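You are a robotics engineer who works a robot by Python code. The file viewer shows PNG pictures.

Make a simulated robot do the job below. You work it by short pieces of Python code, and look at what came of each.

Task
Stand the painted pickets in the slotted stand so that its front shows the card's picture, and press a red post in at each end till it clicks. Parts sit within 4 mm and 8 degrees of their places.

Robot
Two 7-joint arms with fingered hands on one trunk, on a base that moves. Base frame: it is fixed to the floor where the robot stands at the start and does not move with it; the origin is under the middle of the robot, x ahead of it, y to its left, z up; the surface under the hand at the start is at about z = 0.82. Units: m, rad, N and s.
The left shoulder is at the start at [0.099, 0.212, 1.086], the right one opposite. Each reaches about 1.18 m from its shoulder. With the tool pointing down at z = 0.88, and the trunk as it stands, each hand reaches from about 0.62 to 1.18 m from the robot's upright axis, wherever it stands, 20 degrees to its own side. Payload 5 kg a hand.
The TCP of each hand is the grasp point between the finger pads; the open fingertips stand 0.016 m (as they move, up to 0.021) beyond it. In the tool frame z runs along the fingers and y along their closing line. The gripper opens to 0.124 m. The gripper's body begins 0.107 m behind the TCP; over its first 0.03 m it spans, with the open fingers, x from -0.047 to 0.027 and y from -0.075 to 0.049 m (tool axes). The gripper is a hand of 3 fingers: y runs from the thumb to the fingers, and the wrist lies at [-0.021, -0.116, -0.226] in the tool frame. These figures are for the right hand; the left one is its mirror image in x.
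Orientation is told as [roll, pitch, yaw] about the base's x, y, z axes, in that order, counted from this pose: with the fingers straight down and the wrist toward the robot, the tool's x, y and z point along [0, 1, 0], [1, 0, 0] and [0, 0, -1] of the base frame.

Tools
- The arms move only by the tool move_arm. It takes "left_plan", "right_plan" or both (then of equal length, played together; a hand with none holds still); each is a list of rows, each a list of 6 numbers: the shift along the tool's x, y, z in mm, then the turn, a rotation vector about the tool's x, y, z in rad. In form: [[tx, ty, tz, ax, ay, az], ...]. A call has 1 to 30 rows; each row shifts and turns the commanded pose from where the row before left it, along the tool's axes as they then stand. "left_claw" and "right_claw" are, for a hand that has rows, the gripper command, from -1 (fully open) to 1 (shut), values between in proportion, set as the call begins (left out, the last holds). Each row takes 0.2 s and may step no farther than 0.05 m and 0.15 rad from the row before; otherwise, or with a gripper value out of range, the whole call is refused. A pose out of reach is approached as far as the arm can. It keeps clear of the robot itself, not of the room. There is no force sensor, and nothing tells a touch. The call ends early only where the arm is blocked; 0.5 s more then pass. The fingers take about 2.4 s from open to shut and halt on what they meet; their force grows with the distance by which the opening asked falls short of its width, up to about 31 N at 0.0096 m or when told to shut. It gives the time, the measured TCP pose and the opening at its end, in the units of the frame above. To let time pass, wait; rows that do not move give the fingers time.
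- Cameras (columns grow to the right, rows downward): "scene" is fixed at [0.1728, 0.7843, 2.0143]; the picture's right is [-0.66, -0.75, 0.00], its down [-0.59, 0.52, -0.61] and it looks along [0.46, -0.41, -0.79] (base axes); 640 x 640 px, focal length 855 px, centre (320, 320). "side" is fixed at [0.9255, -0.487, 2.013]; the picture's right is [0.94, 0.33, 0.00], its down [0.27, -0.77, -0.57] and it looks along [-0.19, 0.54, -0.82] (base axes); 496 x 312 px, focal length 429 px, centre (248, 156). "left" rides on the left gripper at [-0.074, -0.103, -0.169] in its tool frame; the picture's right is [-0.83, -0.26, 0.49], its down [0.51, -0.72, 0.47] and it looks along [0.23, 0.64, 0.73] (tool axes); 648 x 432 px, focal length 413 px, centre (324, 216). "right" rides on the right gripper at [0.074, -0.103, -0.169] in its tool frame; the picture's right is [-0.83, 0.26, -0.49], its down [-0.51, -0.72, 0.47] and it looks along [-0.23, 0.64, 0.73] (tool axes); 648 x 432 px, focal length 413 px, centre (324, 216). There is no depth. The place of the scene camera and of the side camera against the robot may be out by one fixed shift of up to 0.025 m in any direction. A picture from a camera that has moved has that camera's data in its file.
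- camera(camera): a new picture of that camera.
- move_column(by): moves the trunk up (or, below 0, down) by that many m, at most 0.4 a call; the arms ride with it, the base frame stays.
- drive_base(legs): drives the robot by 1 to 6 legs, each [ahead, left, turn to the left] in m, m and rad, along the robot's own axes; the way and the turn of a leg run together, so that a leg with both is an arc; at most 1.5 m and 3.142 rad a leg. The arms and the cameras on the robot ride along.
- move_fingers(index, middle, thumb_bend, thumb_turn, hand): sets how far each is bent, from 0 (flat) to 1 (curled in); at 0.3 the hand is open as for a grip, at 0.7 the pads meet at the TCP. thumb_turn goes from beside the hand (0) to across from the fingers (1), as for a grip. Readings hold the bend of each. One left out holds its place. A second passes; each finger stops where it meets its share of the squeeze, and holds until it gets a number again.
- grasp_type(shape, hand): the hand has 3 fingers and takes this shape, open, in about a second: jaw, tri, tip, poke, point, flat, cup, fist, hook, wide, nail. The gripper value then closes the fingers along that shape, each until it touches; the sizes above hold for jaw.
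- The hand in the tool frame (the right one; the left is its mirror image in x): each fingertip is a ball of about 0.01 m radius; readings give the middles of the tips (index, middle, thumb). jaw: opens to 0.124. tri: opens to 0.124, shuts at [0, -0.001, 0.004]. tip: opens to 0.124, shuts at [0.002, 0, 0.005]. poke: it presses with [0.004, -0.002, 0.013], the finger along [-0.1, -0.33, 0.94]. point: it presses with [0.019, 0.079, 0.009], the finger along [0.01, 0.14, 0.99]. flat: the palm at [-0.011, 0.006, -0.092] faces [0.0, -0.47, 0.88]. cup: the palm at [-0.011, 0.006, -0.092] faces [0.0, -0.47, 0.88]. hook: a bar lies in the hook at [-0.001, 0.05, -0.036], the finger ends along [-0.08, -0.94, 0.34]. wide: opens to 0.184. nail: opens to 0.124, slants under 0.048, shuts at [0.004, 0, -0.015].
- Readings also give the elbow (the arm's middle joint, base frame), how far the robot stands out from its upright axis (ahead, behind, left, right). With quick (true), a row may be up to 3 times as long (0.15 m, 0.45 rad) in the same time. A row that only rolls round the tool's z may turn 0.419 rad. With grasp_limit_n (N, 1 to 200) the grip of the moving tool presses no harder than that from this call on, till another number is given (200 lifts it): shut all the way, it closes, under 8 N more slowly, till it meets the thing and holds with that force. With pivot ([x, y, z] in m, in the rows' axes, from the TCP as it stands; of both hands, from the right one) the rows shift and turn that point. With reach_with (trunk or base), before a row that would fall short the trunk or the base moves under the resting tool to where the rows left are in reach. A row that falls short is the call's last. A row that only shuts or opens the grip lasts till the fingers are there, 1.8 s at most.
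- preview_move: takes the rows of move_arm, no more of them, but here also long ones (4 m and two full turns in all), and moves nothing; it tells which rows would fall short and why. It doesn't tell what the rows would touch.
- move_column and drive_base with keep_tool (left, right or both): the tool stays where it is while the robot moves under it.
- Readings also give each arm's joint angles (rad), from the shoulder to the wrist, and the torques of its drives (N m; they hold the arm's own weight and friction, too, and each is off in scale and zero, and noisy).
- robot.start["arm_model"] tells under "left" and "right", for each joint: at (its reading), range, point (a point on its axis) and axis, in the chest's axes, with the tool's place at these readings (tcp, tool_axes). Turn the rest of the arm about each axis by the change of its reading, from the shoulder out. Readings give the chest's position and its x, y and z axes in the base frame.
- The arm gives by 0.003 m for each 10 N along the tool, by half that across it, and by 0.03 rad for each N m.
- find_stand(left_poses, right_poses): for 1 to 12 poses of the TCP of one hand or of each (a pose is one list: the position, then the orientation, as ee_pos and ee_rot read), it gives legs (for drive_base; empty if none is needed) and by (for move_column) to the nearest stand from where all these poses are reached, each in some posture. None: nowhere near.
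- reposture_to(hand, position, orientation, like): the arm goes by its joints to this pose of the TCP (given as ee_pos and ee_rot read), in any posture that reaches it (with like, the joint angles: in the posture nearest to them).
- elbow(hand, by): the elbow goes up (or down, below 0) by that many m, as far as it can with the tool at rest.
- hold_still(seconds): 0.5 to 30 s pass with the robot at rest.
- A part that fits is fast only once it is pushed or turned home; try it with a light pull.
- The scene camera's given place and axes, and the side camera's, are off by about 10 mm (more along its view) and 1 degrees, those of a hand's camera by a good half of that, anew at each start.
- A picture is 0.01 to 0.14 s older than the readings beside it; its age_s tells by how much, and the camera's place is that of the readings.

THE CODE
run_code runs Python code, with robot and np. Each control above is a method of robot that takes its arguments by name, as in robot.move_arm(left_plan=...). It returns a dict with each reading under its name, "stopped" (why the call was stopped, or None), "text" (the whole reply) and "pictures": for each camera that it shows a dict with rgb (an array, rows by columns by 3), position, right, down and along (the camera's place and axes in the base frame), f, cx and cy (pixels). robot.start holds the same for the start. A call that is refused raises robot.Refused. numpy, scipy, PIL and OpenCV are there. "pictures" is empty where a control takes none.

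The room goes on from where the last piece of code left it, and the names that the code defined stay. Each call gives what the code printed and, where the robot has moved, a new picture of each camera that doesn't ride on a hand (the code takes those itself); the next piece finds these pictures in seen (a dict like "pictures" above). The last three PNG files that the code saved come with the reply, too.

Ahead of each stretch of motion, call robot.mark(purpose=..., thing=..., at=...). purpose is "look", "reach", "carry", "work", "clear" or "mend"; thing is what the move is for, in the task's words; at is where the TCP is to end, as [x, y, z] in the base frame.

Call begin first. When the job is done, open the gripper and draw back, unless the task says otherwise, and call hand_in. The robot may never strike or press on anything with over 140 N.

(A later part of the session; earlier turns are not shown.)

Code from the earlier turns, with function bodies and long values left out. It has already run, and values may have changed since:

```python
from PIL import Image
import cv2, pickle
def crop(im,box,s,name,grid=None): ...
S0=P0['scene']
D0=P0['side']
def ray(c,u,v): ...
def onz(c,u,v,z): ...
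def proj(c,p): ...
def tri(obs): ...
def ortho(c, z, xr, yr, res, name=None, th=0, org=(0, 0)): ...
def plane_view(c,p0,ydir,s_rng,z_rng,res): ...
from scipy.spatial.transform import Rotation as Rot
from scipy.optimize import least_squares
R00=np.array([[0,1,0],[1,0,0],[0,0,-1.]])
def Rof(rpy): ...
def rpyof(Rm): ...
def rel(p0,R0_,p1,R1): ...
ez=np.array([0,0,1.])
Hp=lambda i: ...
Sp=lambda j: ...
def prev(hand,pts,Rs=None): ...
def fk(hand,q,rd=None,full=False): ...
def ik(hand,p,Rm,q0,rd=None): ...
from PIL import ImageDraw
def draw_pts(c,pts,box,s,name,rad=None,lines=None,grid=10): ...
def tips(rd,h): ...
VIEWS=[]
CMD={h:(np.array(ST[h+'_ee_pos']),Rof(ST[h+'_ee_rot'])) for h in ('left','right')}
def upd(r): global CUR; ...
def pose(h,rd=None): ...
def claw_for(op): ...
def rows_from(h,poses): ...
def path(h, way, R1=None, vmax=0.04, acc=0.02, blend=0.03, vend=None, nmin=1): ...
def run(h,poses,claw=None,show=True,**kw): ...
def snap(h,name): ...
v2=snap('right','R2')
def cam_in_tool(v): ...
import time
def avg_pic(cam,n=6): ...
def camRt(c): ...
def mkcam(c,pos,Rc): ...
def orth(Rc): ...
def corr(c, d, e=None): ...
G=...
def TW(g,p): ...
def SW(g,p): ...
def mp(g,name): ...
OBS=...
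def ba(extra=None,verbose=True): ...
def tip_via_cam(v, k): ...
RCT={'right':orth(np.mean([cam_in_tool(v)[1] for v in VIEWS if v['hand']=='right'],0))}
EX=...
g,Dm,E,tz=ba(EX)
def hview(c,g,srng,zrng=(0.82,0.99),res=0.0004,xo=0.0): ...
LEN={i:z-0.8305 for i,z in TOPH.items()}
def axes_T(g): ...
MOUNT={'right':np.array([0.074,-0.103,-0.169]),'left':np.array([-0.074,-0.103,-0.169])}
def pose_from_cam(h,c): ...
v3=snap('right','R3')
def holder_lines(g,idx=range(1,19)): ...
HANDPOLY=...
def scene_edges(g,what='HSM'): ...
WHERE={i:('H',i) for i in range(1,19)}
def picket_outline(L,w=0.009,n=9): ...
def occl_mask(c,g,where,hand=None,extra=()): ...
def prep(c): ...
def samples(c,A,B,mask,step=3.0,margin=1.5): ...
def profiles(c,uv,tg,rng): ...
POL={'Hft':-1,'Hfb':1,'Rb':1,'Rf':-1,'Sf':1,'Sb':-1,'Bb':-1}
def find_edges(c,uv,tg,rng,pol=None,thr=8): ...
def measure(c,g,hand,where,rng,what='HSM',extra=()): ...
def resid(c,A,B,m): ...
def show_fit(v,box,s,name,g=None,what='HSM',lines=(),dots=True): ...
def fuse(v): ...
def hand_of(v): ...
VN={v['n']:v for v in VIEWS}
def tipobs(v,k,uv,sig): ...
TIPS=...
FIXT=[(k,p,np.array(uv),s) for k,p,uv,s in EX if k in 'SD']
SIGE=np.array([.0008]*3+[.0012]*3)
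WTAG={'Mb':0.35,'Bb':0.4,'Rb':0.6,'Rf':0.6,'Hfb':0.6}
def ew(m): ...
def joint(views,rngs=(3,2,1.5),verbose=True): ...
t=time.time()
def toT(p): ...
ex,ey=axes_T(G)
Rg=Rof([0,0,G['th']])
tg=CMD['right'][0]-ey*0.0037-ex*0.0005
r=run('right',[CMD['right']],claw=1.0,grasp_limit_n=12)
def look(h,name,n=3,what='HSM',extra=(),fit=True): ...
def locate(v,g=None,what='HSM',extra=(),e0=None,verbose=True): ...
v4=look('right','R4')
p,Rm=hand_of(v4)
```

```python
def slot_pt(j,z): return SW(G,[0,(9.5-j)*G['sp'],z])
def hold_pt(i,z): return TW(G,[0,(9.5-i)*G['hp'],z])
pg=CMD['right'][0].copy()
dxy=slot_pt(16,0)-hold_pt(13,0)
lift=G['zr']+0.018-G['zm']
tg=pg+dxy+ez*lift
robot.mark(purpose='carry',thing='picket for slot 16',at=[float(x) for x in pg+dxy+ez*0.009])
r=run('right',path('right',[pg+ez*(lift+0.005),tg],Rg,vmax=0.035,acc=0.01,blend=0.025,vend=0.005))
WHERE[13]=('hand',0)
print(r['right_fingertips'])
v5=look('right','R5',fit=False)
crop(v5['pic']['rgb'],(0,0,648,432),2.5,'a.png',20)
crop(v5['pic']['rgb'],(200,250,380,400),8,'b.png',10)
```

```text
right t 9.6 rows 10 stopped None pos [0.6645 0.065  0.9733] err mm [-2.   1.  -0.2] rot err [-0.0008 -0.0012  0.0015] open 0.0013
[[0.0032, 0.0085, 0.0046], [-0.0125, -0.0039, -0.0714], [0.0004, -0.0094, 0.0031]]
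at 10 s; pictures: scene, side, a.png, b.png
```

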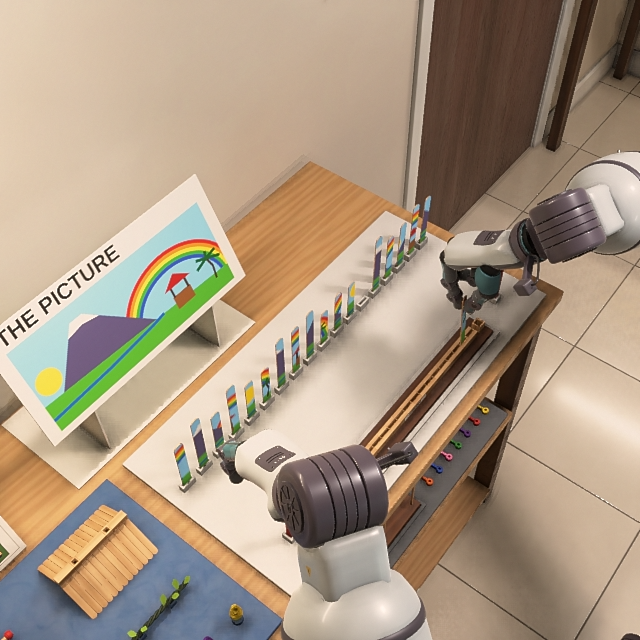

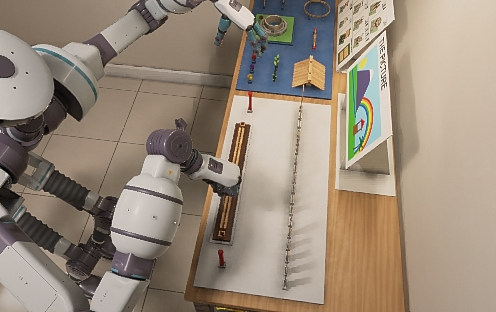

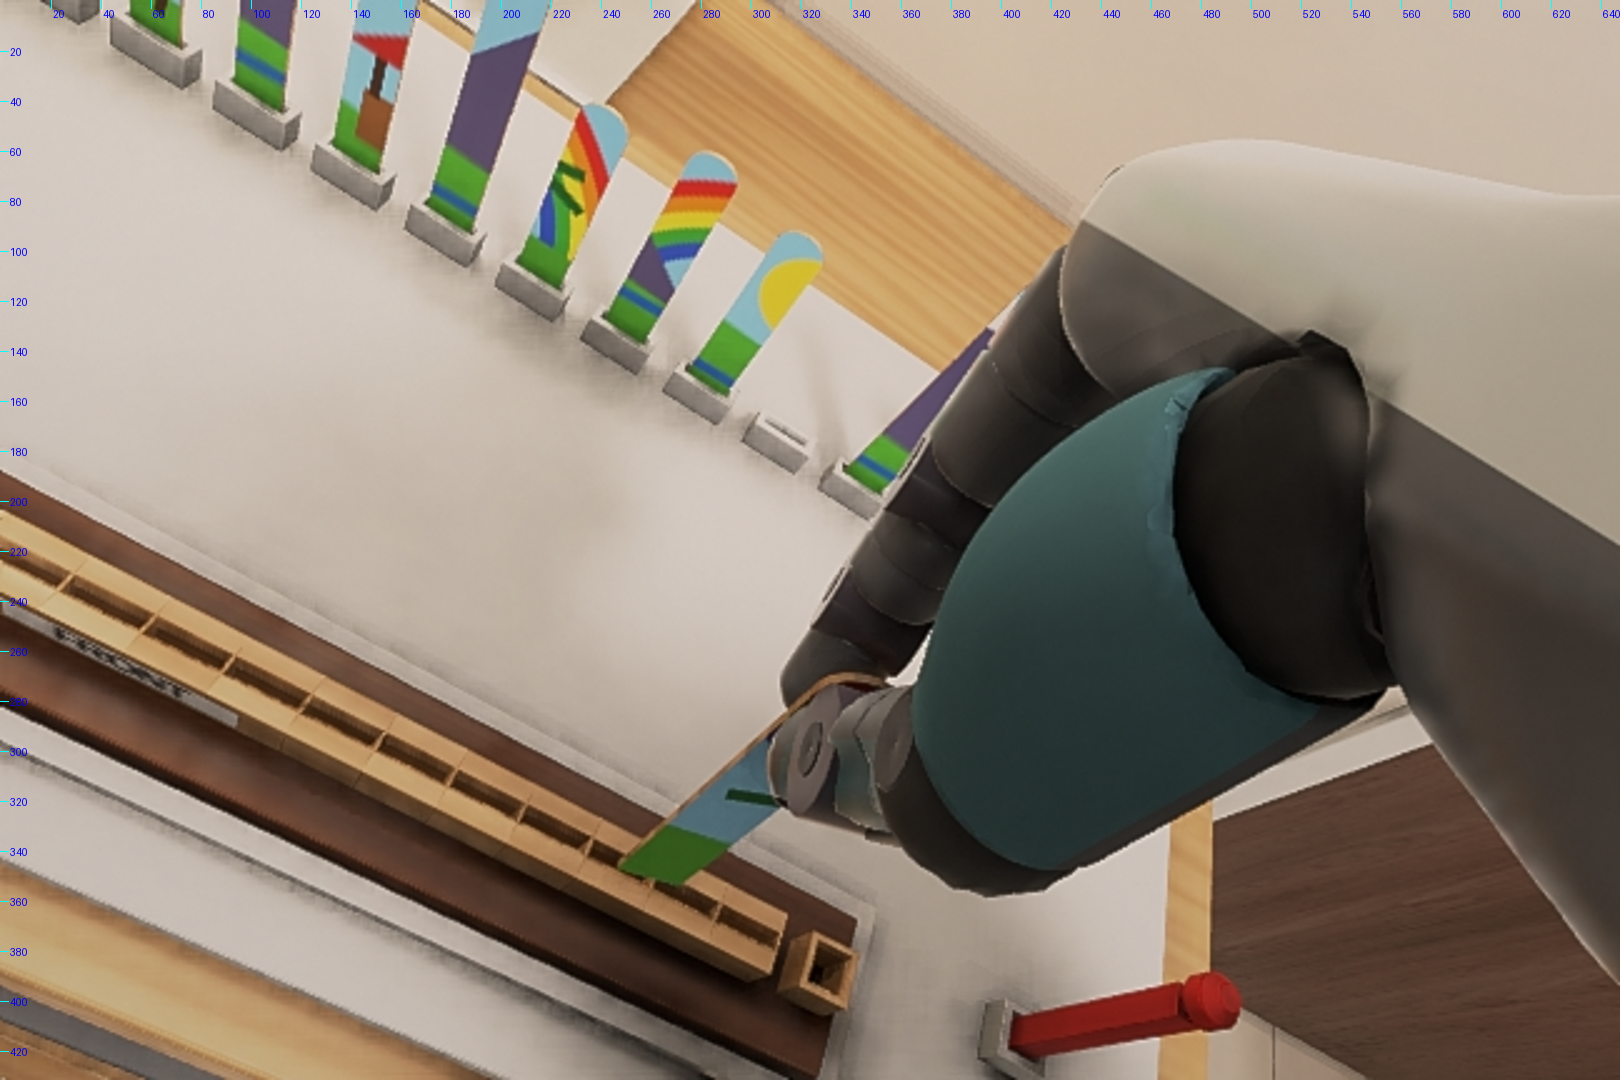

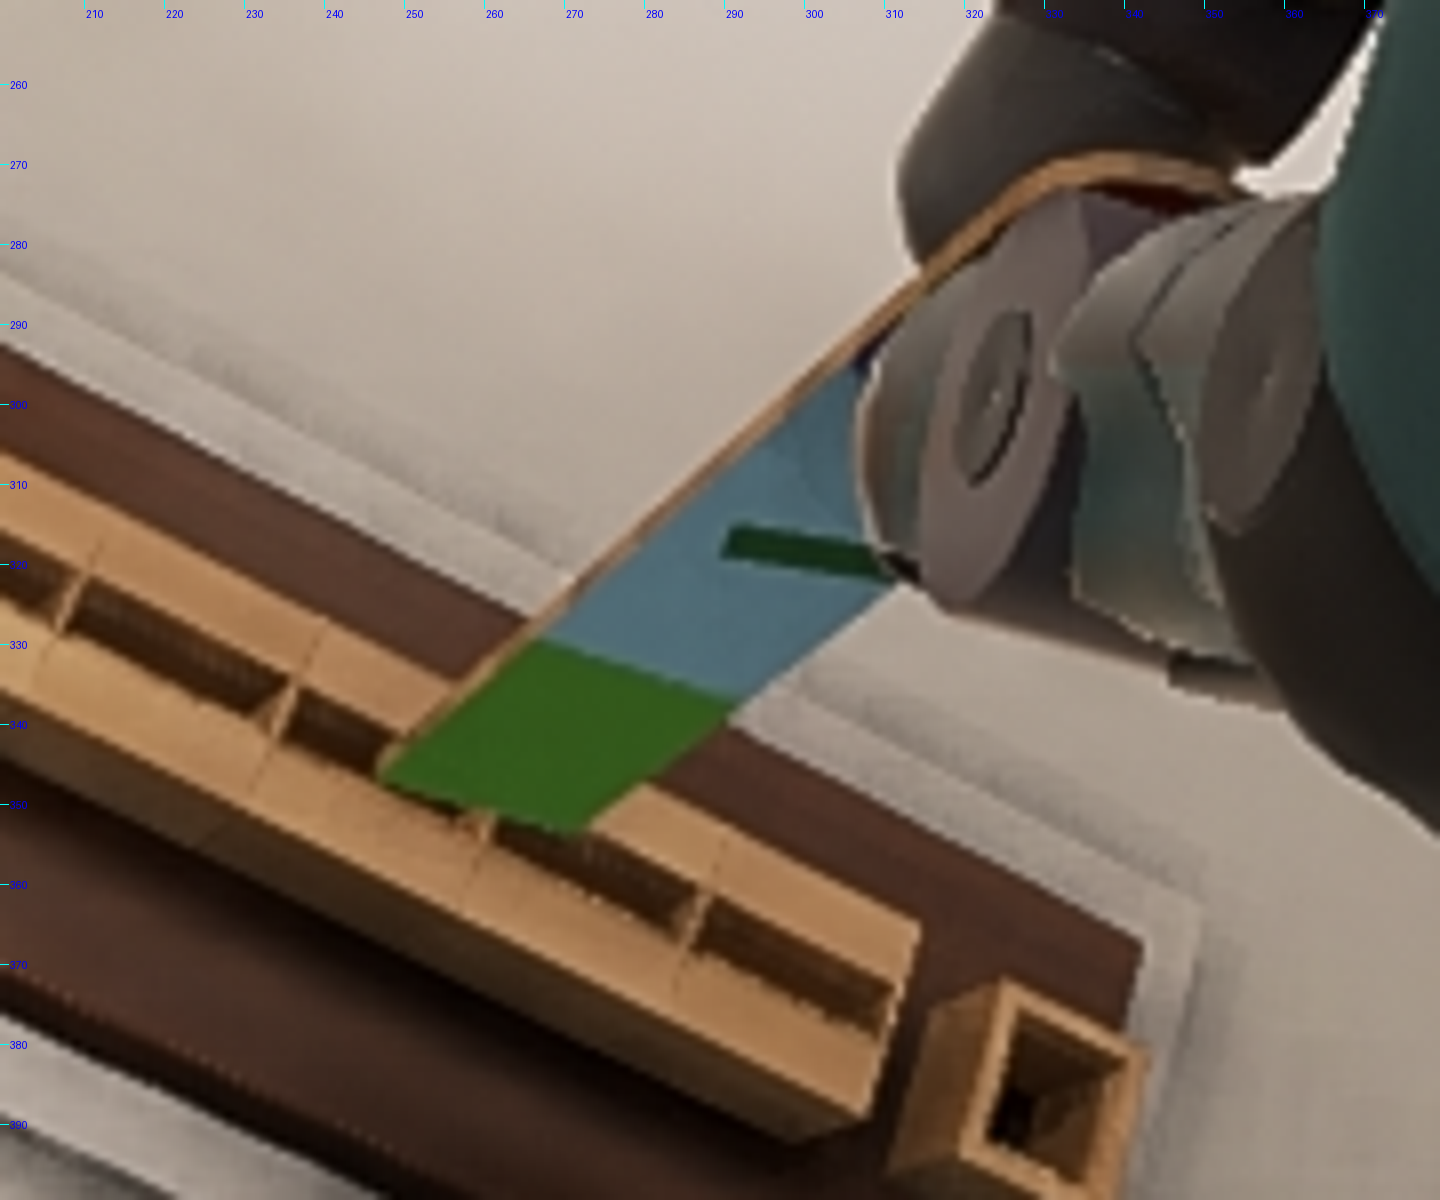

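```python
def camT(h): return corr(dict(position=MOUNT[h],right=RCT[h][:,0],down=RCT[h][:,1],along=RCT[h][:,2],f=413.3,cx=324.,cy=216.),Dm[h])
RNOM=R00.T   # upright picket axes (normal, left, up) in the tool frame
PINCH={'right':np.array([0.0018,-0.0005,0.0038])}
THUMB={'right':np.array([(303,300),(306,289),(320,279),(329,274.5),(352,277),(352,262),(370,255),(420,255),(420,380),(340,338),(316,329),(306,322)],float)}
def pk_pose(h,x):
    # x: turn (3), pinch in the picket's frame (normal, left, up from the foot)
    Rp=RNOM@Rot.from_rotvec(x[:3]).as_matrix(); return PINCH[h]-Rp@x[3:6],Rp
def pk_edges(h,L,w=None,t=0.001):
    w=w or PW; s=1 if h=='right' else -1; Eg=[]
    Eg+=[((-t,s*w,0),(-t,s*w,L-w),'near_f'),((t,s*w,0),(t,s*w,L-w),'near_b'),((-t,-s*w,0),(-t,-s*w,L-w),'far_f'),((-t,w,0),(-t,-w,0),'foot')]
    a=np.linspace(0,np.pi*0.75,4)
    for k in range(3):
        for xx,tg in ((-t,'arc_f'),(t,'arc_b')):
            q=[(xx,s*w*1.035*np.cos(b),L-w+w*1.035*np.sin(b)) for b in a[k:k+2]]; Eg.append((q[0],q[1],tg))
    return np.array([e[0] for e in Eg]),np.array([e[1] for e in Eg]),np.array([e[2] for e in Eg])
PW=0.009
def pk_hull(h,x,L,p,Rm):
    o,Rp=pk_pose(h,x); q=picket_outline(L)
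    Q=np.vstack([np.c_[np.full(len(q),xx),q] for xx in (-0.001,0.001)])
    return p+(o+Q@Rp.T)@Rm.T
def pk_fit(v,L,x0,sig,rngs=(3,2,1.5,1.2),mask_extra=None,verbose=True):
    h=v['hand']; c=camT(h); c['rgb']=v['pic']['rgb']; A0,B0,T=pk_edges(h,L)
    mask=np.zeros((432,648),np.uint8); cv2.fillPoly(mask,[THUMB[h].astype(np.int32)],1)
    if mask_extra is not None: mask|=mask_extra
    def AB(x):
        o,Rp=pk_pose(h,x); return o+A0@Rp.T,o+B0@Rp.T
    x=np.array(x0,float); prior=np.array(v.get('prior',x0),float)
    for rng in rngs:
        A,B=AB(x); idx,ts,uv,tg=samples(c,A,B,mask,step=2.0,margin=2.0)
        rr=min(rng,1.2); q,nr,w=find_edges(c,uv,tg,rng,thr=10); q2,_,w2=find_edges(c,uv,tg,rr,thr=10)
        thin=np.isin(T[idx],['near_b','arc_b','arc_f']); q[thin]=q2[thin]; w[thin]=w2[thin]*(0.5 if rng<=1.5 else 0)
        w=w*np.where(T[idx]=='foot',1.5,1); k=w>0
        m=dict(idx=idx[k],ts=ts[k],q=q[k],nr=nr[k],w=w[k],tag=T[idx][k])
        x=least_squares(lambda y:np.r_[resid(c,*AB(y),m)*m['w']/0.6,(y-prior)/sig],x,loss='soft_l1',x_scale=[.01]*3+[.001]*3).x
    r=resid(c,*AB(x),m)
    if verbose: print('picket: turn deg',np.round(np.degrees(x[:3]),2),'pinch mm',np.round(x[3:]*1000,2),{t:(int((m['tag']==t).sum()),round(float(np.median(r[m['tag']==t])),2)) for t in sorted(set(m['tag']))},'mad %.2f'%np.median(np.abs(r)))
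    v['pk']=x; v['pkL']=L; v['pkm']=m
    return x
def pk_world(v):
    p,Rm=hand_of(v); o,Rp=pk_pose(v['hand'],v['pk']); return p+Rm@o,Rm@Rp
def pk_lines(v):
    o,Rp=pk_world(v); A,B,T=pk_edges(v['hand'],v['pkL'])
    return [([o+Rp@a,o+Rp@b],(255,0,0)) for a,b in zip(A,B)]
p4,R4=hand_of(v4); pin=p4+R4@PINCH['right']; d=toT(pin)-[0,(9.5-13)*G['hp'],G['zm']]; print('pinch on picket at the grasp',d)
c=camT('right'); L13=LEN[13]
def f(y):
    o,Rp=pk_pose('right',np.r_[y,0,d[1],d[2]])
    return (proj(c,np.array([o+Rp@[-.001,.009,0],o+Rp@[-.001,-.009,0]]))-[[246.8,346.7],[271.3,353.9]]).ravel()
y=least_squares(f,np.zeros(3)); print(np.degrees(y.x),y.fun)
SIGP=np.array([.2,.2,.2,.0007,.0015,.0008])
x=pk_fit(v5,L13,np.r_[y.x,0,d[1],d[2]],SIGP)
v5['extra']=[pk_hull('right',x,L13,v5['p0'],v5['R0'])]
locate(v5,extra=v5['extra'])
joint(VIEWS,(2,1.5))
x=pk_fit(v5,L13,np.r_[x[:3],0,d[1],d[2]],SIGP)
o,Rp=pk_world(v5); print('foot - slot',toT(o)-toT(slot_pt(16,G['zr'])),np.degrees(Rot.from_matrix(Rot.from_euler('z',-G['th']).as_matrix()@Rp).as_rotvec()))
show_fit(v5,(200,250,380,400),8,'a.png',lines=pk_lines(v5))
show_fit(v5,(0,0,400,432),3.5,'b.png')
```

```text
pinch on picket at the grasp [0.0003 0.002  0.0934]
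[-0.8217  4.8635 10.0456] [-0.3876 -0.0798  0.3838  0.0621]
picket: turn deg [-0.87  4.85  6.25] pinch mm [ 0.12  1.21 93.14] {np.str_('arc_b'): (4, -0.11), np.str_('far_f'): (54, -0.04), np.str_('foot'): (12, 0.17), np.str_('near_b'): (16, 0.05), np.str_('near_f'): (83, 0.0)} mad 0.07
R5 n 855 mad 0.21 e [ 2.   0.  -0.5  2.2  1.   1.9]
L0 points rms 0.49
S points rms 0.56
R0 points rms 0.38
R2 points rms 0.46
D points rms 0.21
R0 edges 510 mad 0.18 e [ 0.8  0.4 -0.3 -0.6  0.7  0.5]
L0 edges 453 mad 0.20 e [-0.2 -1.1  0.1  0.3 -0.2 -0. ]
R2 edges 358 mad 0.13 e [-0.9 -0.3  0.1  0.  -0.8 -1.2]
R3 edges 378 mad 0.11 e [-1.   0.   0.4  0.1 -0.4 -0.2]
R4 edges 379 mad 0.13 e [-0.   0.2  0.2 -0.  -0.1 -0.3]
R5 edges 861 mad 0.16 e [ 1.5 -0.4 -0.3  0.6  0.5  1.3]
tip R0 [-1.6 -0.1]
tip R0 [0.3 0.2]
tip R2 [0.2 0.1]
tip R3 [ 0.4 -0.1]
tip L0 [ 1.3 -0.1]
tip L0 [-0.8  1.8]
{'X0': 0.8302, 'Y0': 0.2338, 'th': 0.187, 'zm': 0.8309, 'hp': 0.0379, 'hl': 0.0132, 'hd': 0.0052, 'hh': 0.0133, 'mx0': -0.2486, 'mx1': 0.1088, 'my0': -0.358, 'my1': 0.3576, 'sx': -0.1942, 'sy': 0.0003, 'sth': -0.0003, 'sp': 0.021, 'rw': 0.009, 'zr': 0.8575, 'so': 0.2067, 'sh': 0.0083, 'zs': 0.8576, 'bx': 0.0257, 'by': 0.2197, 'zb': 0.8396, 'wx': 0.0336, 'wy': 0.228, 'sw': 0.0027, 'dv': 0.0006, 'si': 0.0061}
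{'left': array([  1. ,   0.8,   4.8,  -5.7, -10.5,  -7. ]), 'right': array([ 1.3,  8.8,  2.1,  3.4, -7.5, -3.2]), 'scene': array([  1.9,  10.6, -19.5,  12.5, -12. ,   5.2]), 'side': array([-0.2, -3.5, 16.5,  0.8,  5.8, 13.3])} 0.00021249827620457664
picket: turn deg [-0.82  4.73  6.25] pinch mm [ 0.08  1.27 93.13] {np.str_('arc_b'): (6, -0.08), np.str_('far_f'): (54, -0.03), np.str_('foot'): (12, 0.17), np.str_('near_b'): (14, 0.06), np.str_('near_f'): (83, 0.0)} mad 0.07
foot - slot [-0.0072 -0.0023  0.0206] [-0.7536  4.6637  6.3362]
at 10 s; pictures: a.png, b.png
```

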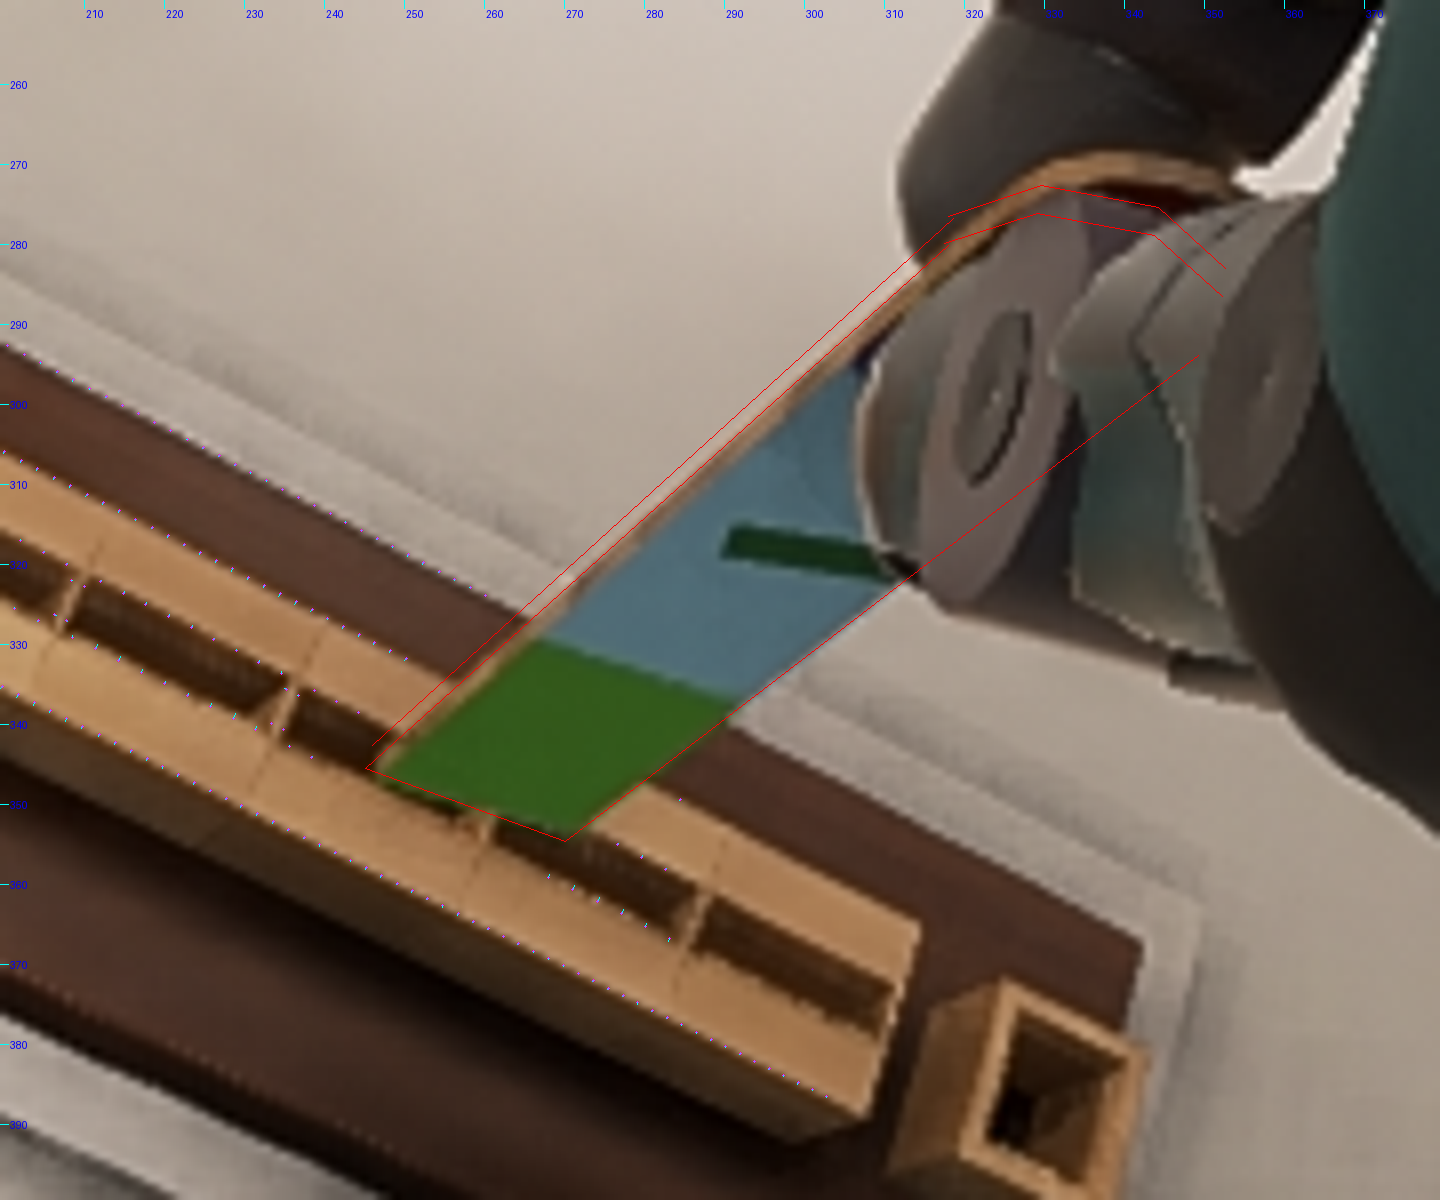

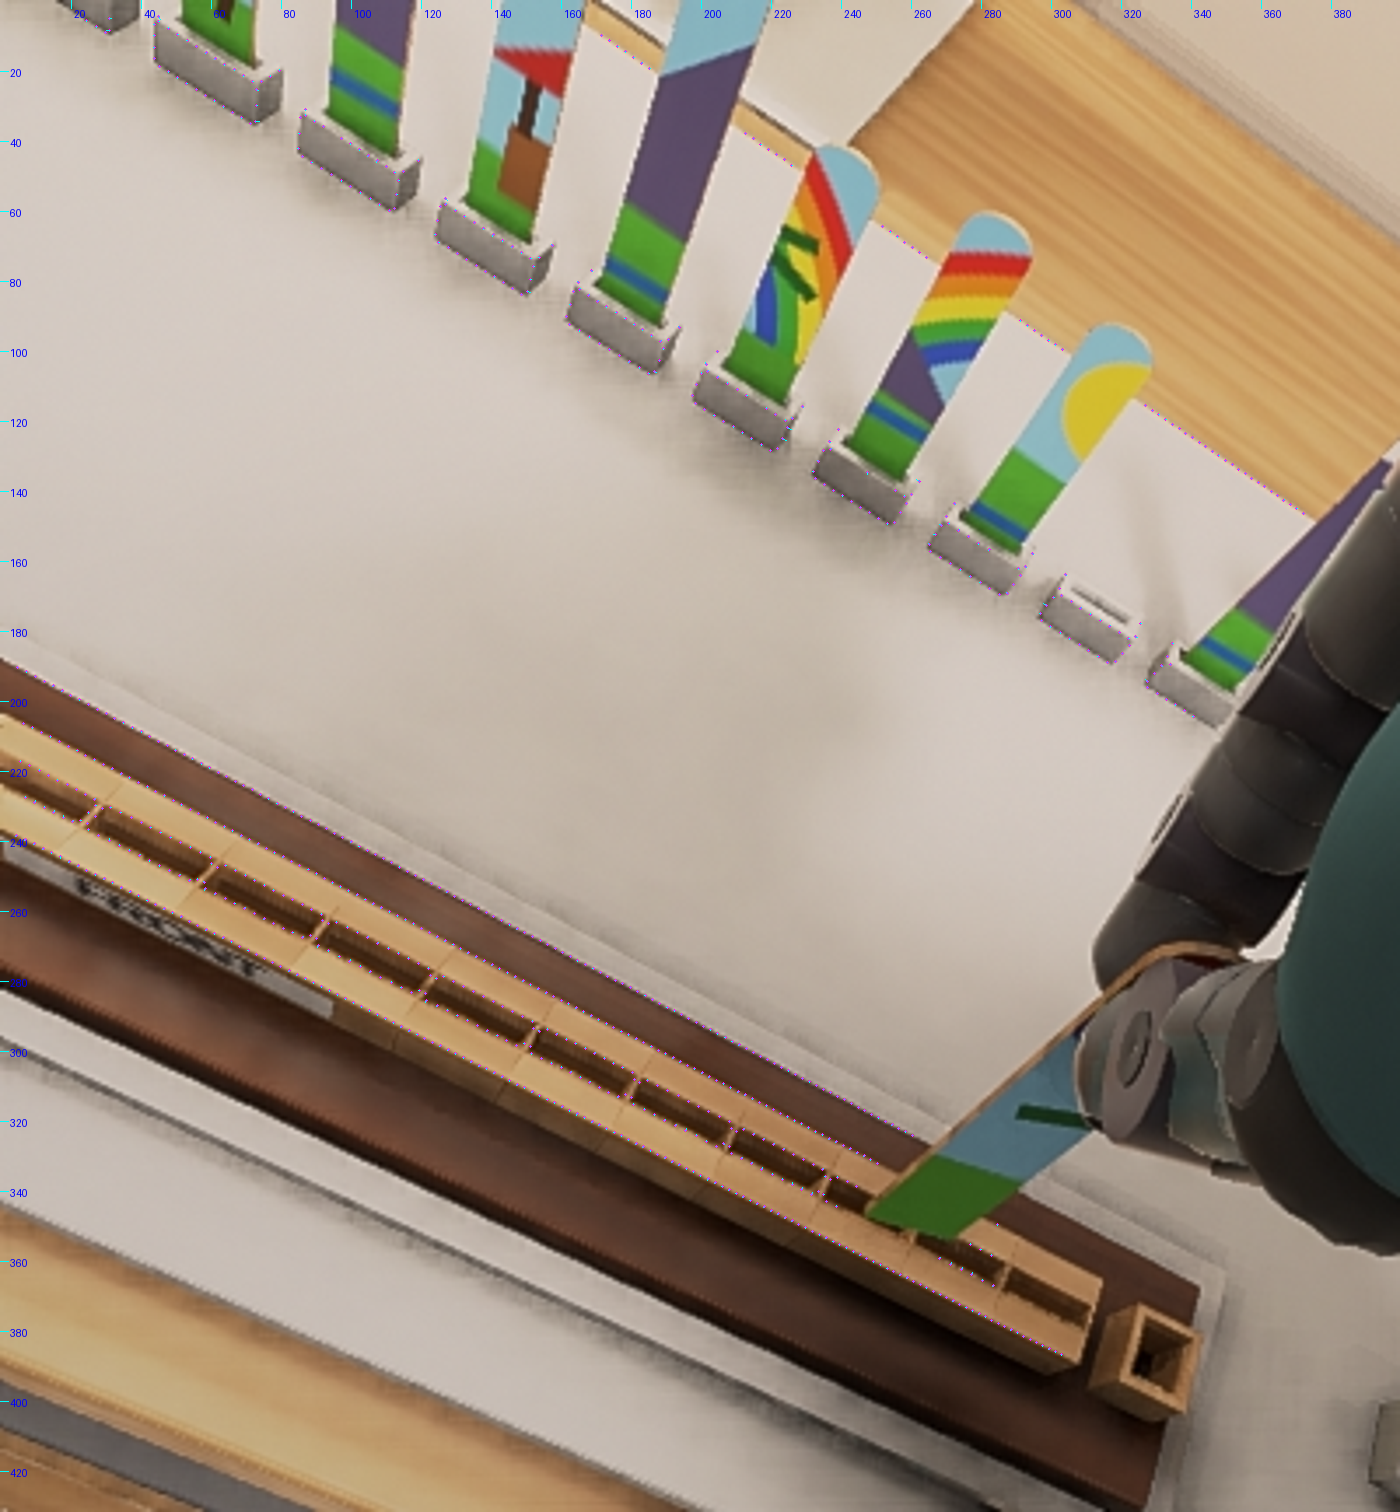

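```python
def cool_img(c):
    im=prep(c); return (np.maximum(im[...,1],im[...,2])-im[...,0]).astype(np.float32)
def cool_edges(ci,uv,tg,inside,rng):
    nr=np.c_[-tg[:,1],tg[:,0]]; nr=nr*np.sign(((inside-uv)*nr).sum(1))[:,None]
    s=np.arange(-rng-2,rng+2.01,0.25); acc=0
    for a in (-1,0,1):
        q=uv[:,None,:]+a*tg[:,None,:]+s[None,:,None]*nr[:,None,:]
        acc=acc+cv2.remap(ci,q[...,0].astype(np.float32),q[...,1].astype(np.float32),cv2.INTER_CUBIC,borderMode=cv2.BORDER_REPLICATE)
    pr=acc/3; mag=(pr[:,4:]-pr[:,:-4])[:,6:-6]; ins=pr[:,14:-2]; out=pr[:,2:-14]; s=s[8:-8]
    pk=np.zeros_like(mag,bool); pk[:,1:-1]=(mag[:,1:-1]>=mag[:,:-2])&(mag[:,1:-1]>mag[:,2:])
    sc=np.where(pk&(ins>2)&(out<6)&(mag>7),mag*np.exp(-0.5*(s/rng)**2),0); k=np.clip(sc.argmax(1),1,len(s)-2); n=np.arange(len(k))
    a,b,cc=mag[n,k-1],mag[n,k],mag[n,k+1]; off=s[k]+0.25*np.clip(0.5*(a-cc)/np.minimum(a-2*b+cc,-1e-6),-1,1)
    return uv+off[:,None]*nr,nr,np.where(sc.max(1)>0,np.clip(b/25,0.3,1),0)
def pk_fit(v,L,x0,sig,prior=None,rngs=(4,3,2,1.5,1.2),mask_extra=None,verbose=True):
    h=v['hand']; c=camT(h); c['rgb']=v['pic']['rgb']; A0,B0,T=pk_edges(h,L); ci=cool_img(c)
    k=np.isin(T,['near_f','far_f','foot']); A0,B0,T=A0[k],B0[k],T[k]
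    mask=np.zeros((432,648),np.uint8); cv2.fillPoly(mask,[THUMB[h].astype(np.int32)],1); mask=cv2.dilate(mask,np.ones((5,5),np.uint8))
    if mask_extra is not None: mask|=mask_extra
    def AB(x):
        o,Rp=pk_pose(h,x); return o+A0@Rp.T,o+B0@Rp.T
    x=np.array(x0,float); prior=np.array(x0 if prior is None else prior,float)
    for rng in rngs:
        A,B=AB(x); idx,ts,uv,tg=samples(c,A,B,mask,step=2.0,margin=2.5)
        o,Rp=pk_pose(h,x); ins=proj(c,o+Rp@[-.001,0,0.03])
        q,nr,w=cool_edges(ci,uv,tg,ins,rng); w=w*np.where(T[idx]=='foot',2,1); k=w>0
        m=dict(idx=idx[k],ts=ts[k],q=q[k],nr=nr[k],w=w[k],tag=T[idx][k])
        x=least_squares(lambda y:np.r_[resid(c,*AB(y),m)*m['w']/0.8,(y-prior)/sig],x,loss='soft_l1',x_scale=[.01]*3+[.001]*3).x
    r=resid(c,*AB(x),m)
    if verbose: print('picket: turn deg',np.round(np.degrees(x[:3]),2),'pinch mm',np.round(x[3:]*1000,2),{str(t):(int((m['tag']==t).sum()),round(float(np.median(r[m['tag']==t])),2)) for t in sorted(set(m['tag']))},'mad %.2f'%np.median(np.abs(r)))
    v['pk']=x; v['pkL']=L; v['pkm']=m
    return x
# apparent width of the standing pickets, by the same edge finder
def standing(v,i):
    c=v['cam']; ci=cool_img(c); y=(9.5-i)*G['hp']; out=[]
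    for s in (1,-1):
        zs=G['zm']+np.linspace(0.02,LEN[i]-0.012,40); Pw=TW(G,np.c_[np.full(40,-.001),np.full(40,y+s*0.009),zs]); uv=proj(c,Pw)
        tg=uv[-1]-uv[0]; tg=np.tile(tg/np.linalg.norm(tg),(40,1)); q,nr,w=cool_edges(ci,uv,tg,proj(c,TW(G,[0,y,G['zm']+.05])),3)
        k=(w>0)&(q[:,0]>3)&(q[:,1]>3); pts=[]
        for u_,v_ in q[k]:
            o,d=ray(c,u_,v_); p0=TW(G,[-.001,0,0]); ex_=axes_T(G)[0]; pts.append(toT(o+d*((p0-o)@ex_)/(d@ex_)))
        pts=np.array(pts); out.append(np.median(pts[:,1])-y if len(pts)>5 else np.nan)
    return np.round([(out[0]+out[1])/2*1000,(out[0]-out[1])*1000],2)
for v in (v3,v4,v5): print(v['n'],[standing(v,i) for i in (9,11,12)])
pr=np.r_[np.radians([-.8,4.8,9]),0,d[1],d[2]]
for sg_ in (SIGP,np.array([.2,.2,.2,.003,.003,.005])):
    x=pk_fit(v5,L13,pr,sg_)
    o,Rp=pk_world(v5); print('foot - slot',toT(o)-toT(slot_pt(16,G['zr'])),np.degrees(Rot.from_matrix(Rot.from_euler('z',-G['th']).as_matrix()@Rp).as_rotvec()))
x=pk_fit(v5,L13,pr,SIGP)
show_fit(v5,(220,250,380,380),9,'a.png',lines=pk_lines(v5))
def pk_rect(v,res=0.0002):
    o,Rp=pk_world(v); U,Wv=np.meshgrid(np.arange(0.015,-0.015,-res),np.arange(0.15,-0.01,-res))
    uv=proj(v['cam'],o+np.stack([np.full_like(U,-.001),U,Wv],-1)@Rp.T).astype(np.float32)
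    return cv2.remap(v['pic']['rgb'],uv[...,0],uv[...,1],cv2.INTER_CUBIC)
def h_rect(v,i,res=0.0002):
    U,Wv=np.meshgrid(np.arange(0.015,-0.015,-res),np.arange(0.15,-0.01,-res))
    uv=proj(v['cam'],TW(G,np.stack([np.full_like(U,-.001),U+(9.5-i)*G['hp'],Wv+G['zm']],-1))).astype(np.float32)
    return cv2.remap(v['pic']['rgb'],uv[...,0],uv[...,1],cv2.INTER_CUBIC)
im=np.hstack([h_rect(v,13) for v in (VN['R0'],v2,v3,v4)]+[pk_rect(v5)]); im[50::50,::3]=(255,0,255)
Image.fromarray(im).resize((1500,1600)).save('b.png')
```

```text
R3 [array([ 0.77, 17.35]), array([-0.03, 17.45]), array([-0.36, 17.39])]
R4 [array([ 0.81, 17.33]), array([-0.05, 17.43]), array([-0.38, 17.4 ])]
R5 [array([ 0.49, 16.8 ]), array([-0.01, 17.  ]), array([-0.12, 17.18])]
picket: turn deg [ 0.03  5.17 12.81] pinch mm [-0.13  2.71 93.28] {'far_f': (50, 0.07), 'foot': (11, -0.02), 'near_f': (77, 0.02)} mad 0.15
foot - slot [-0.0072 -0.0027  0.0205] [ 0.0912  5.1008 12.8989]
picket: turn deg [ 1.05  6.75 12.92] pinch mm [-1.61  3.9  91.23] {'far_f': (47, 0.05), 'foot': (11, -0.05), 'near_f': (73, 0.04)} mad 0.14
foot - slot [-0.008  -0.0022  0.0225] [ 1.1055  6.677  13.011 ]
picket: turn deg [ 0.03  5.17 12.81] pinch mm [-0.13  2.71 93.28] {'far_f': (50, 0.07), 'foot': (11, -0.02), 'near_f': (77, 0.02)} mad 0.15
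at 10 s; pictures: a.png, b.png
```

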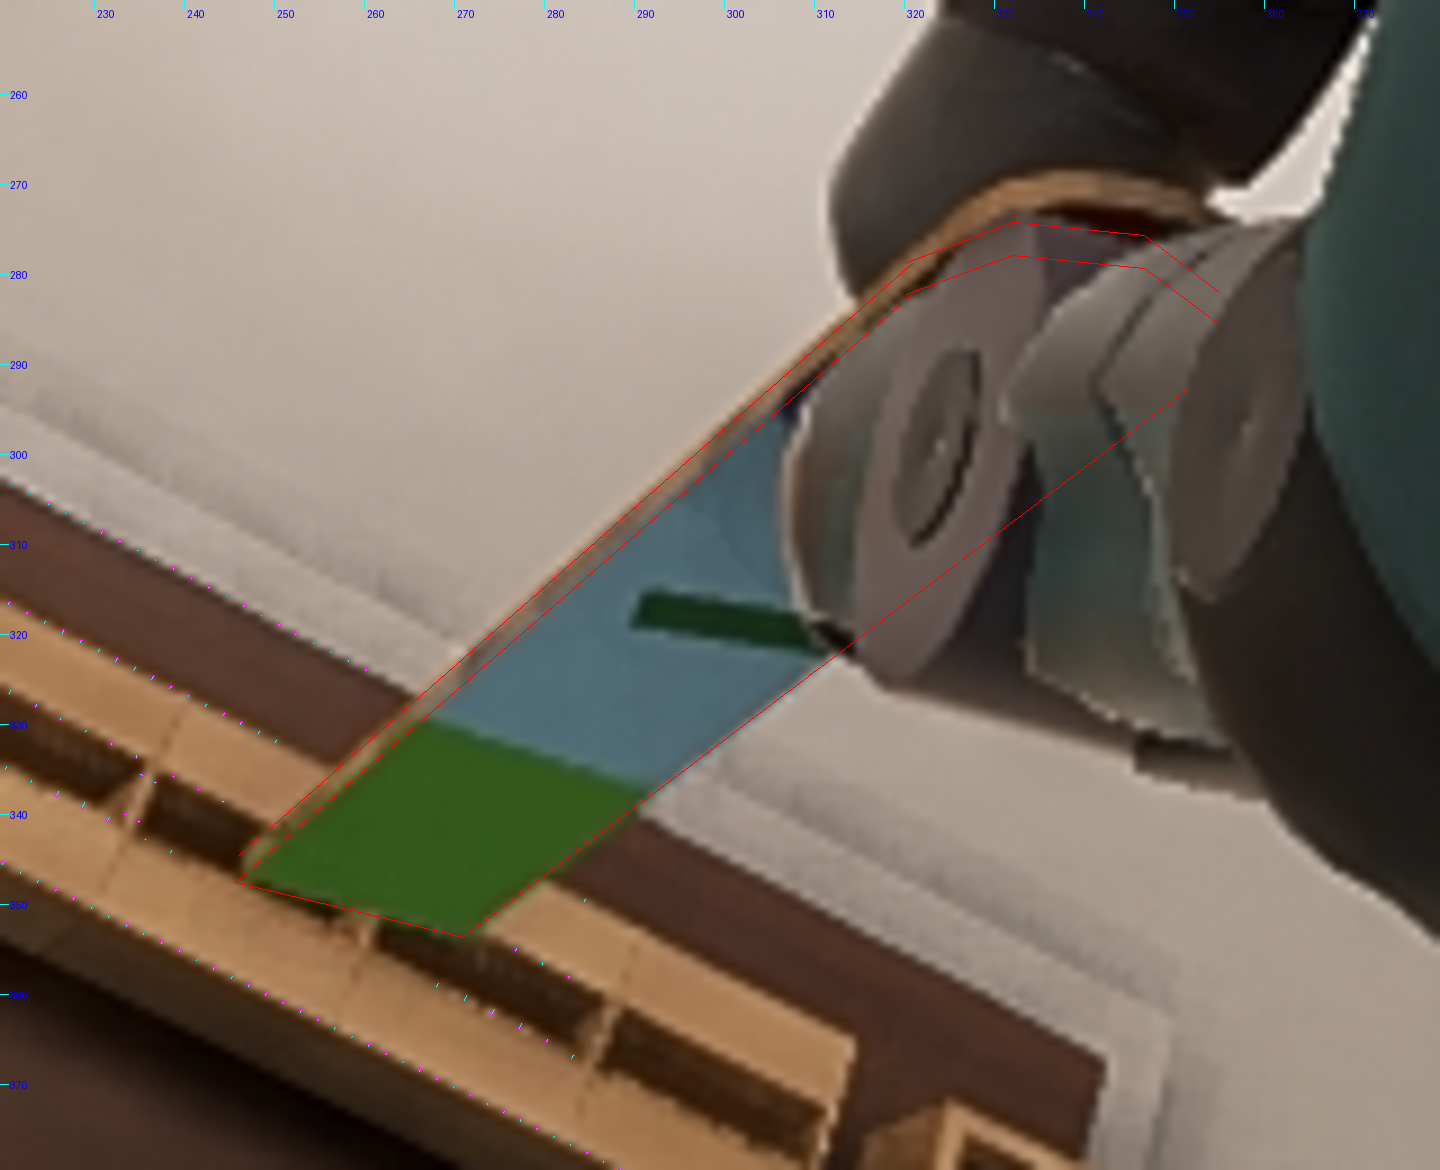

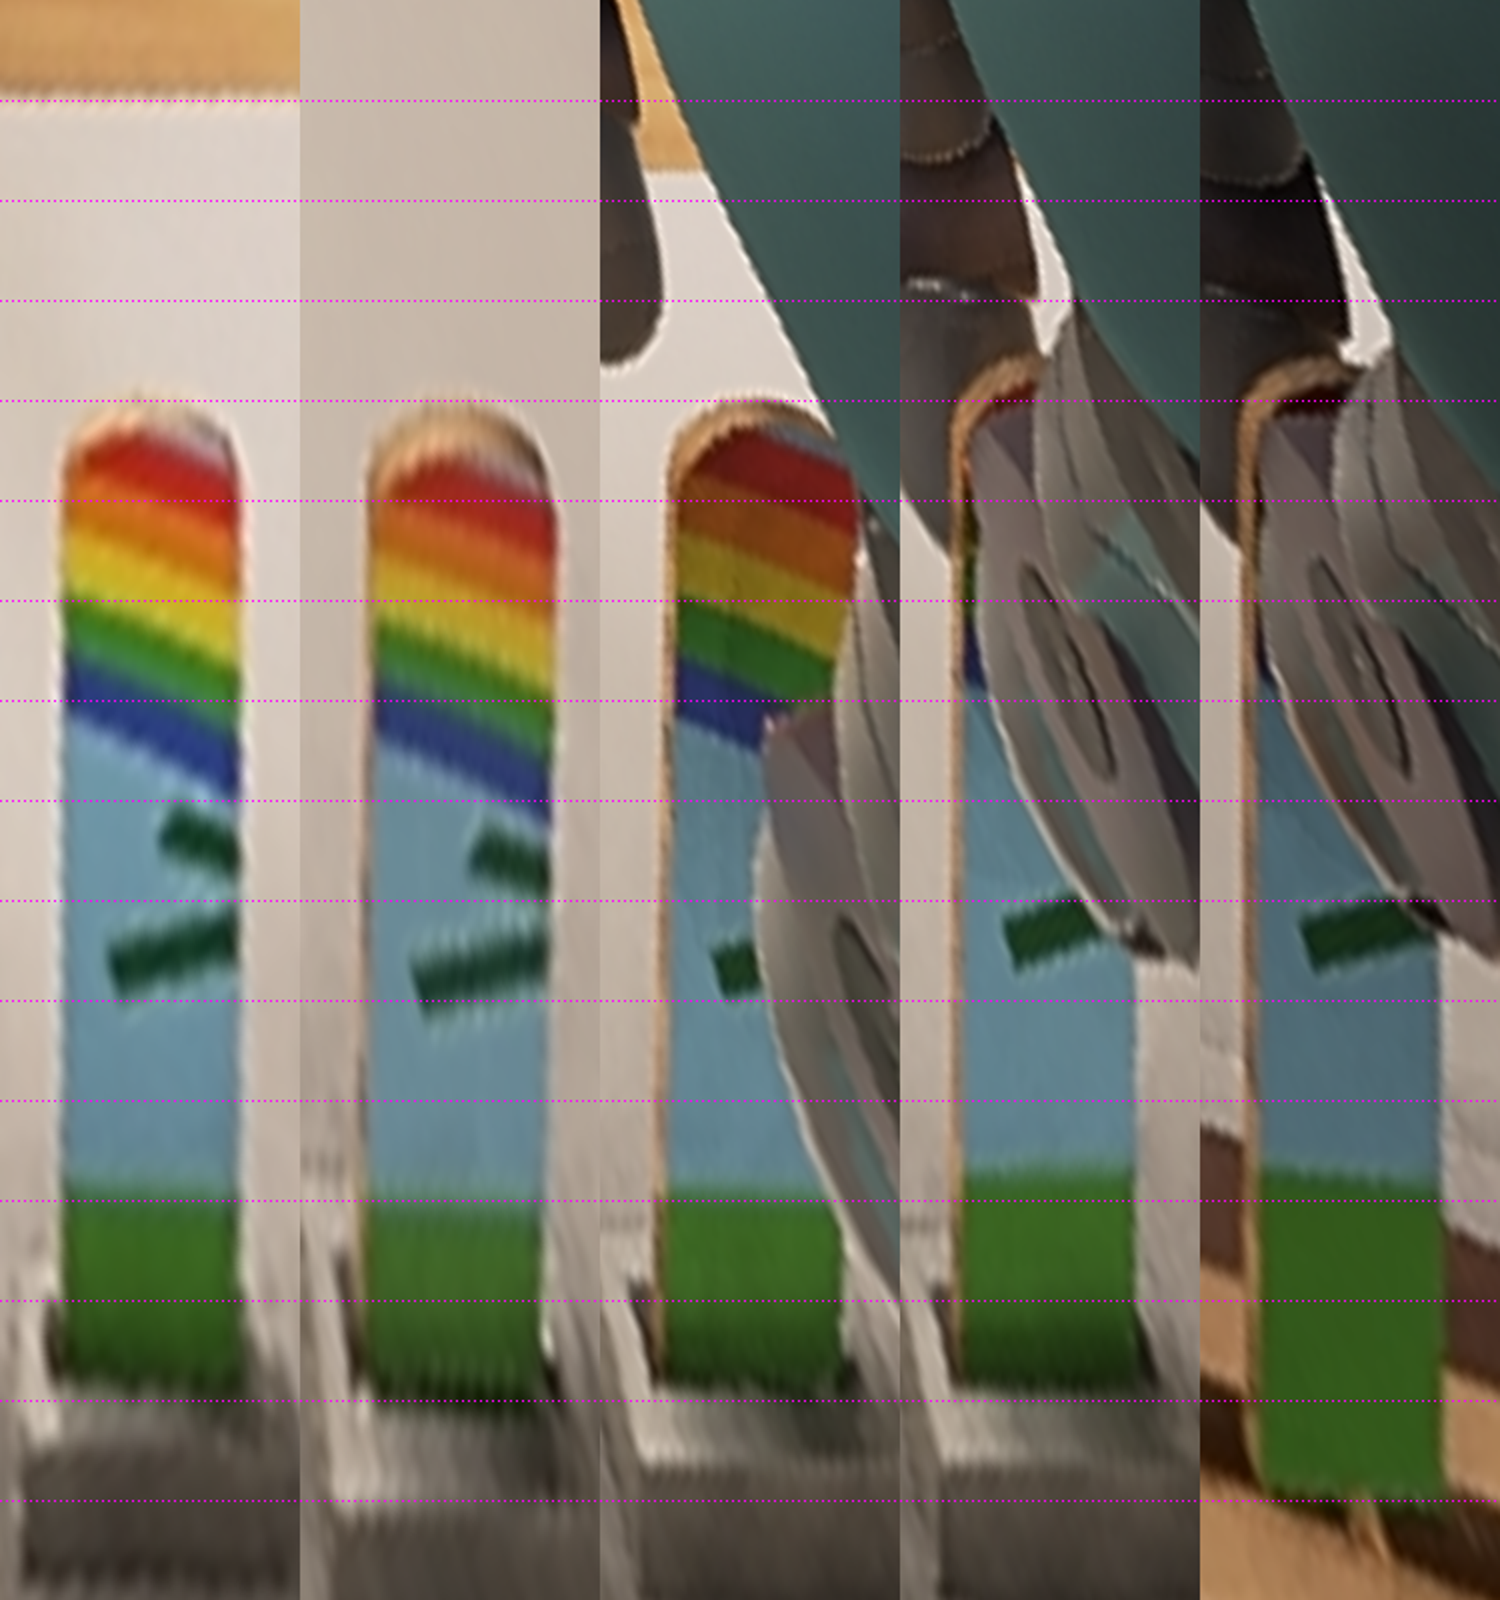

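```python
def on_plane(v,uv,xoff=-0.001):
    o,Rp=pk_world(v); a,d=ray(v['cam'],*uv); n=Rp[:,0]; p=a+d*((o+n*xoff-a)@n)/(d@n); return (Rp.T@(p-o))[1:]*1000
PW=0.0087
for n_,w_ in ((0,0.0934),(-0.001,0.0934),(-0.0016,0.0934),(-0.0022,0.0934),(0,0.0904),(-0.001,0.0914),(-0.001,0.0954)):
    x=pk_fit(v5,L13,np.r_[np.radians([0,5.5,12]),n_,0.003,w_],np.array([.2,.2,.2,.00005,.003,.00005]))
    o,Rp=pk_world(v5)
    r=resid(camT('right'),*[pk_pose('right',x)[0]+Q[[0,2,3]]@pk_pose('right',x)[1].T for Q in pk_edges('right',L13)[:2]],v5['pkm'])
    print('   foot-slot',np.round((toT(o)-toT(slot_pt(16,G['zr'])))*1000,1),'horizon',on_plane(v5,(267.5,329.6)).round(1),on_plane(v5,(291.8,336.9)).round(1),'leaf',on_plane(v5,(290.2,317)).round(1),'top back',on_plane(v5,(339,268.4),0.001).round(1),'rms %.3f'%np.sqrt(np.mean(np.minimum(r**2,.25))))
def on_hold(v,i,uv,xoff=-0.001):
    a,d=ray(v['cam'],*uv); ex_=axes_T(G)[0]; p0=TW(G,[xoff,0,0]); q=toT(a+d*((p0-a)@ex_)/(d@ex_)); return np.round((q-[0,(9.5-i)*G['hp'],G['zm']])[1:]*1000,1)
crop(v3['pic']['rgb'],(220,250,380,380),9,'a.png',10)
crop(v4['pic']['rgb'],(220,250,380,380),9,'b.png',10)
```

```text
picket: turn deg [-0.2   5.01 10.97] pinch mm [-0.    2.48 93.4 ] {'far_f': (50, 0.11), 'foot': (11, 0.0), 'near_f': (76, 0.04)} mad 0.18
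   foot-slot [-7.2 -2.8 20.4] horizon [ 8.2 32.8] [-8.1 32.7] leaf [ 4.4 55.6] top back [  6.3 110.5] rms 0.245
picket: turn deg [ 0.18  5.64 10.8 ] pinch mm [-1.    3.24 93.4 ] {'far_f': (50, 0.08), 'foot': (11, -0.05), 'near_f': (76, 0.04)} mad 0.19
   foot-slot [-7.2 -2.8 20.3] horizon [ 8.2 32. ] [-8.1 32.1] leaf [ 4.4 54.5] top back [  6.3 109. ] rms 0.246
picket: turn deg [ 0.41  6.02 10.65] pinch mm [-1.6   3.71 93.4 ] {'far_f': (48, 0.06), 'foot': (11, -0.08), 'near_f': (74, 0.05)} mad 0.19
   foot-slot [-7.2 -2.8 20.3] horizon [ 8.2 31.5] [-8.1 31.8] leaf [ 4.4 53.9] top back [  6.3 108.1] rms 0.241
picket: turn deg [ 0.65  6.41 10.61] pinch mm [-2.2   4.17 93.4 ] {'far_f': (48, 0.09), 'foot': (11, -0.05), 'near_f': (73, 0.05)} mad 0.19
   foot-slot [-7.2 -2.8 20.3] horizon [ 8.2 31.1] [-8.1 31.4] leaf [ 4.4 53.2] top back [  6.3 107.2] rms 0.236
picket: turn deg [ 0.38  5.87 11.4 ] pinch mm [-0.    2.46 90.4 ] {'far_f': (49, 0.08), 'foot': (11, 0.02), 'near_f': (74, 0.04)} mad 0.16
   foot-slot [-8.4 -2.  23.5] horizon [ 8.2 31.5] [-8.1 31.3] leaf [ 4.4 53.6] top back [  6.3 107.2] rms 0.240
picket: turn deg [ 0.58  6.24 11.12] pinch mm [-1.    3.23 91.4 ] {'far_f': (48, 0.13), 'foot': (11, -0.02), 'near_f': (74, 0.05)} mad 0.19
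   foot-slot [-8.  -2.3 22.4] horizon [ 8.2 31.2] [-8.1 31.2] leaf [ 4.4 53.2] top back [  6.3 106.8] rms 0.238
picket: turn deg [-0.19  5.07 10.43] pinch mm [-1.    3.26 95.4 ] {'far_f': (50, 0.11), 'foot': (11, -0.05), 'near_f': (77, 0.02)} mad 0.19
   foot-slot [-6.4 -3.3 18.3] horizon [ 8.2 32.8] [-8.1 33. ] leaf [ 4.4 55.8] top back [  6.3 111.1] rms 0.246
at 10 s; pictures: a.png, b.png
```

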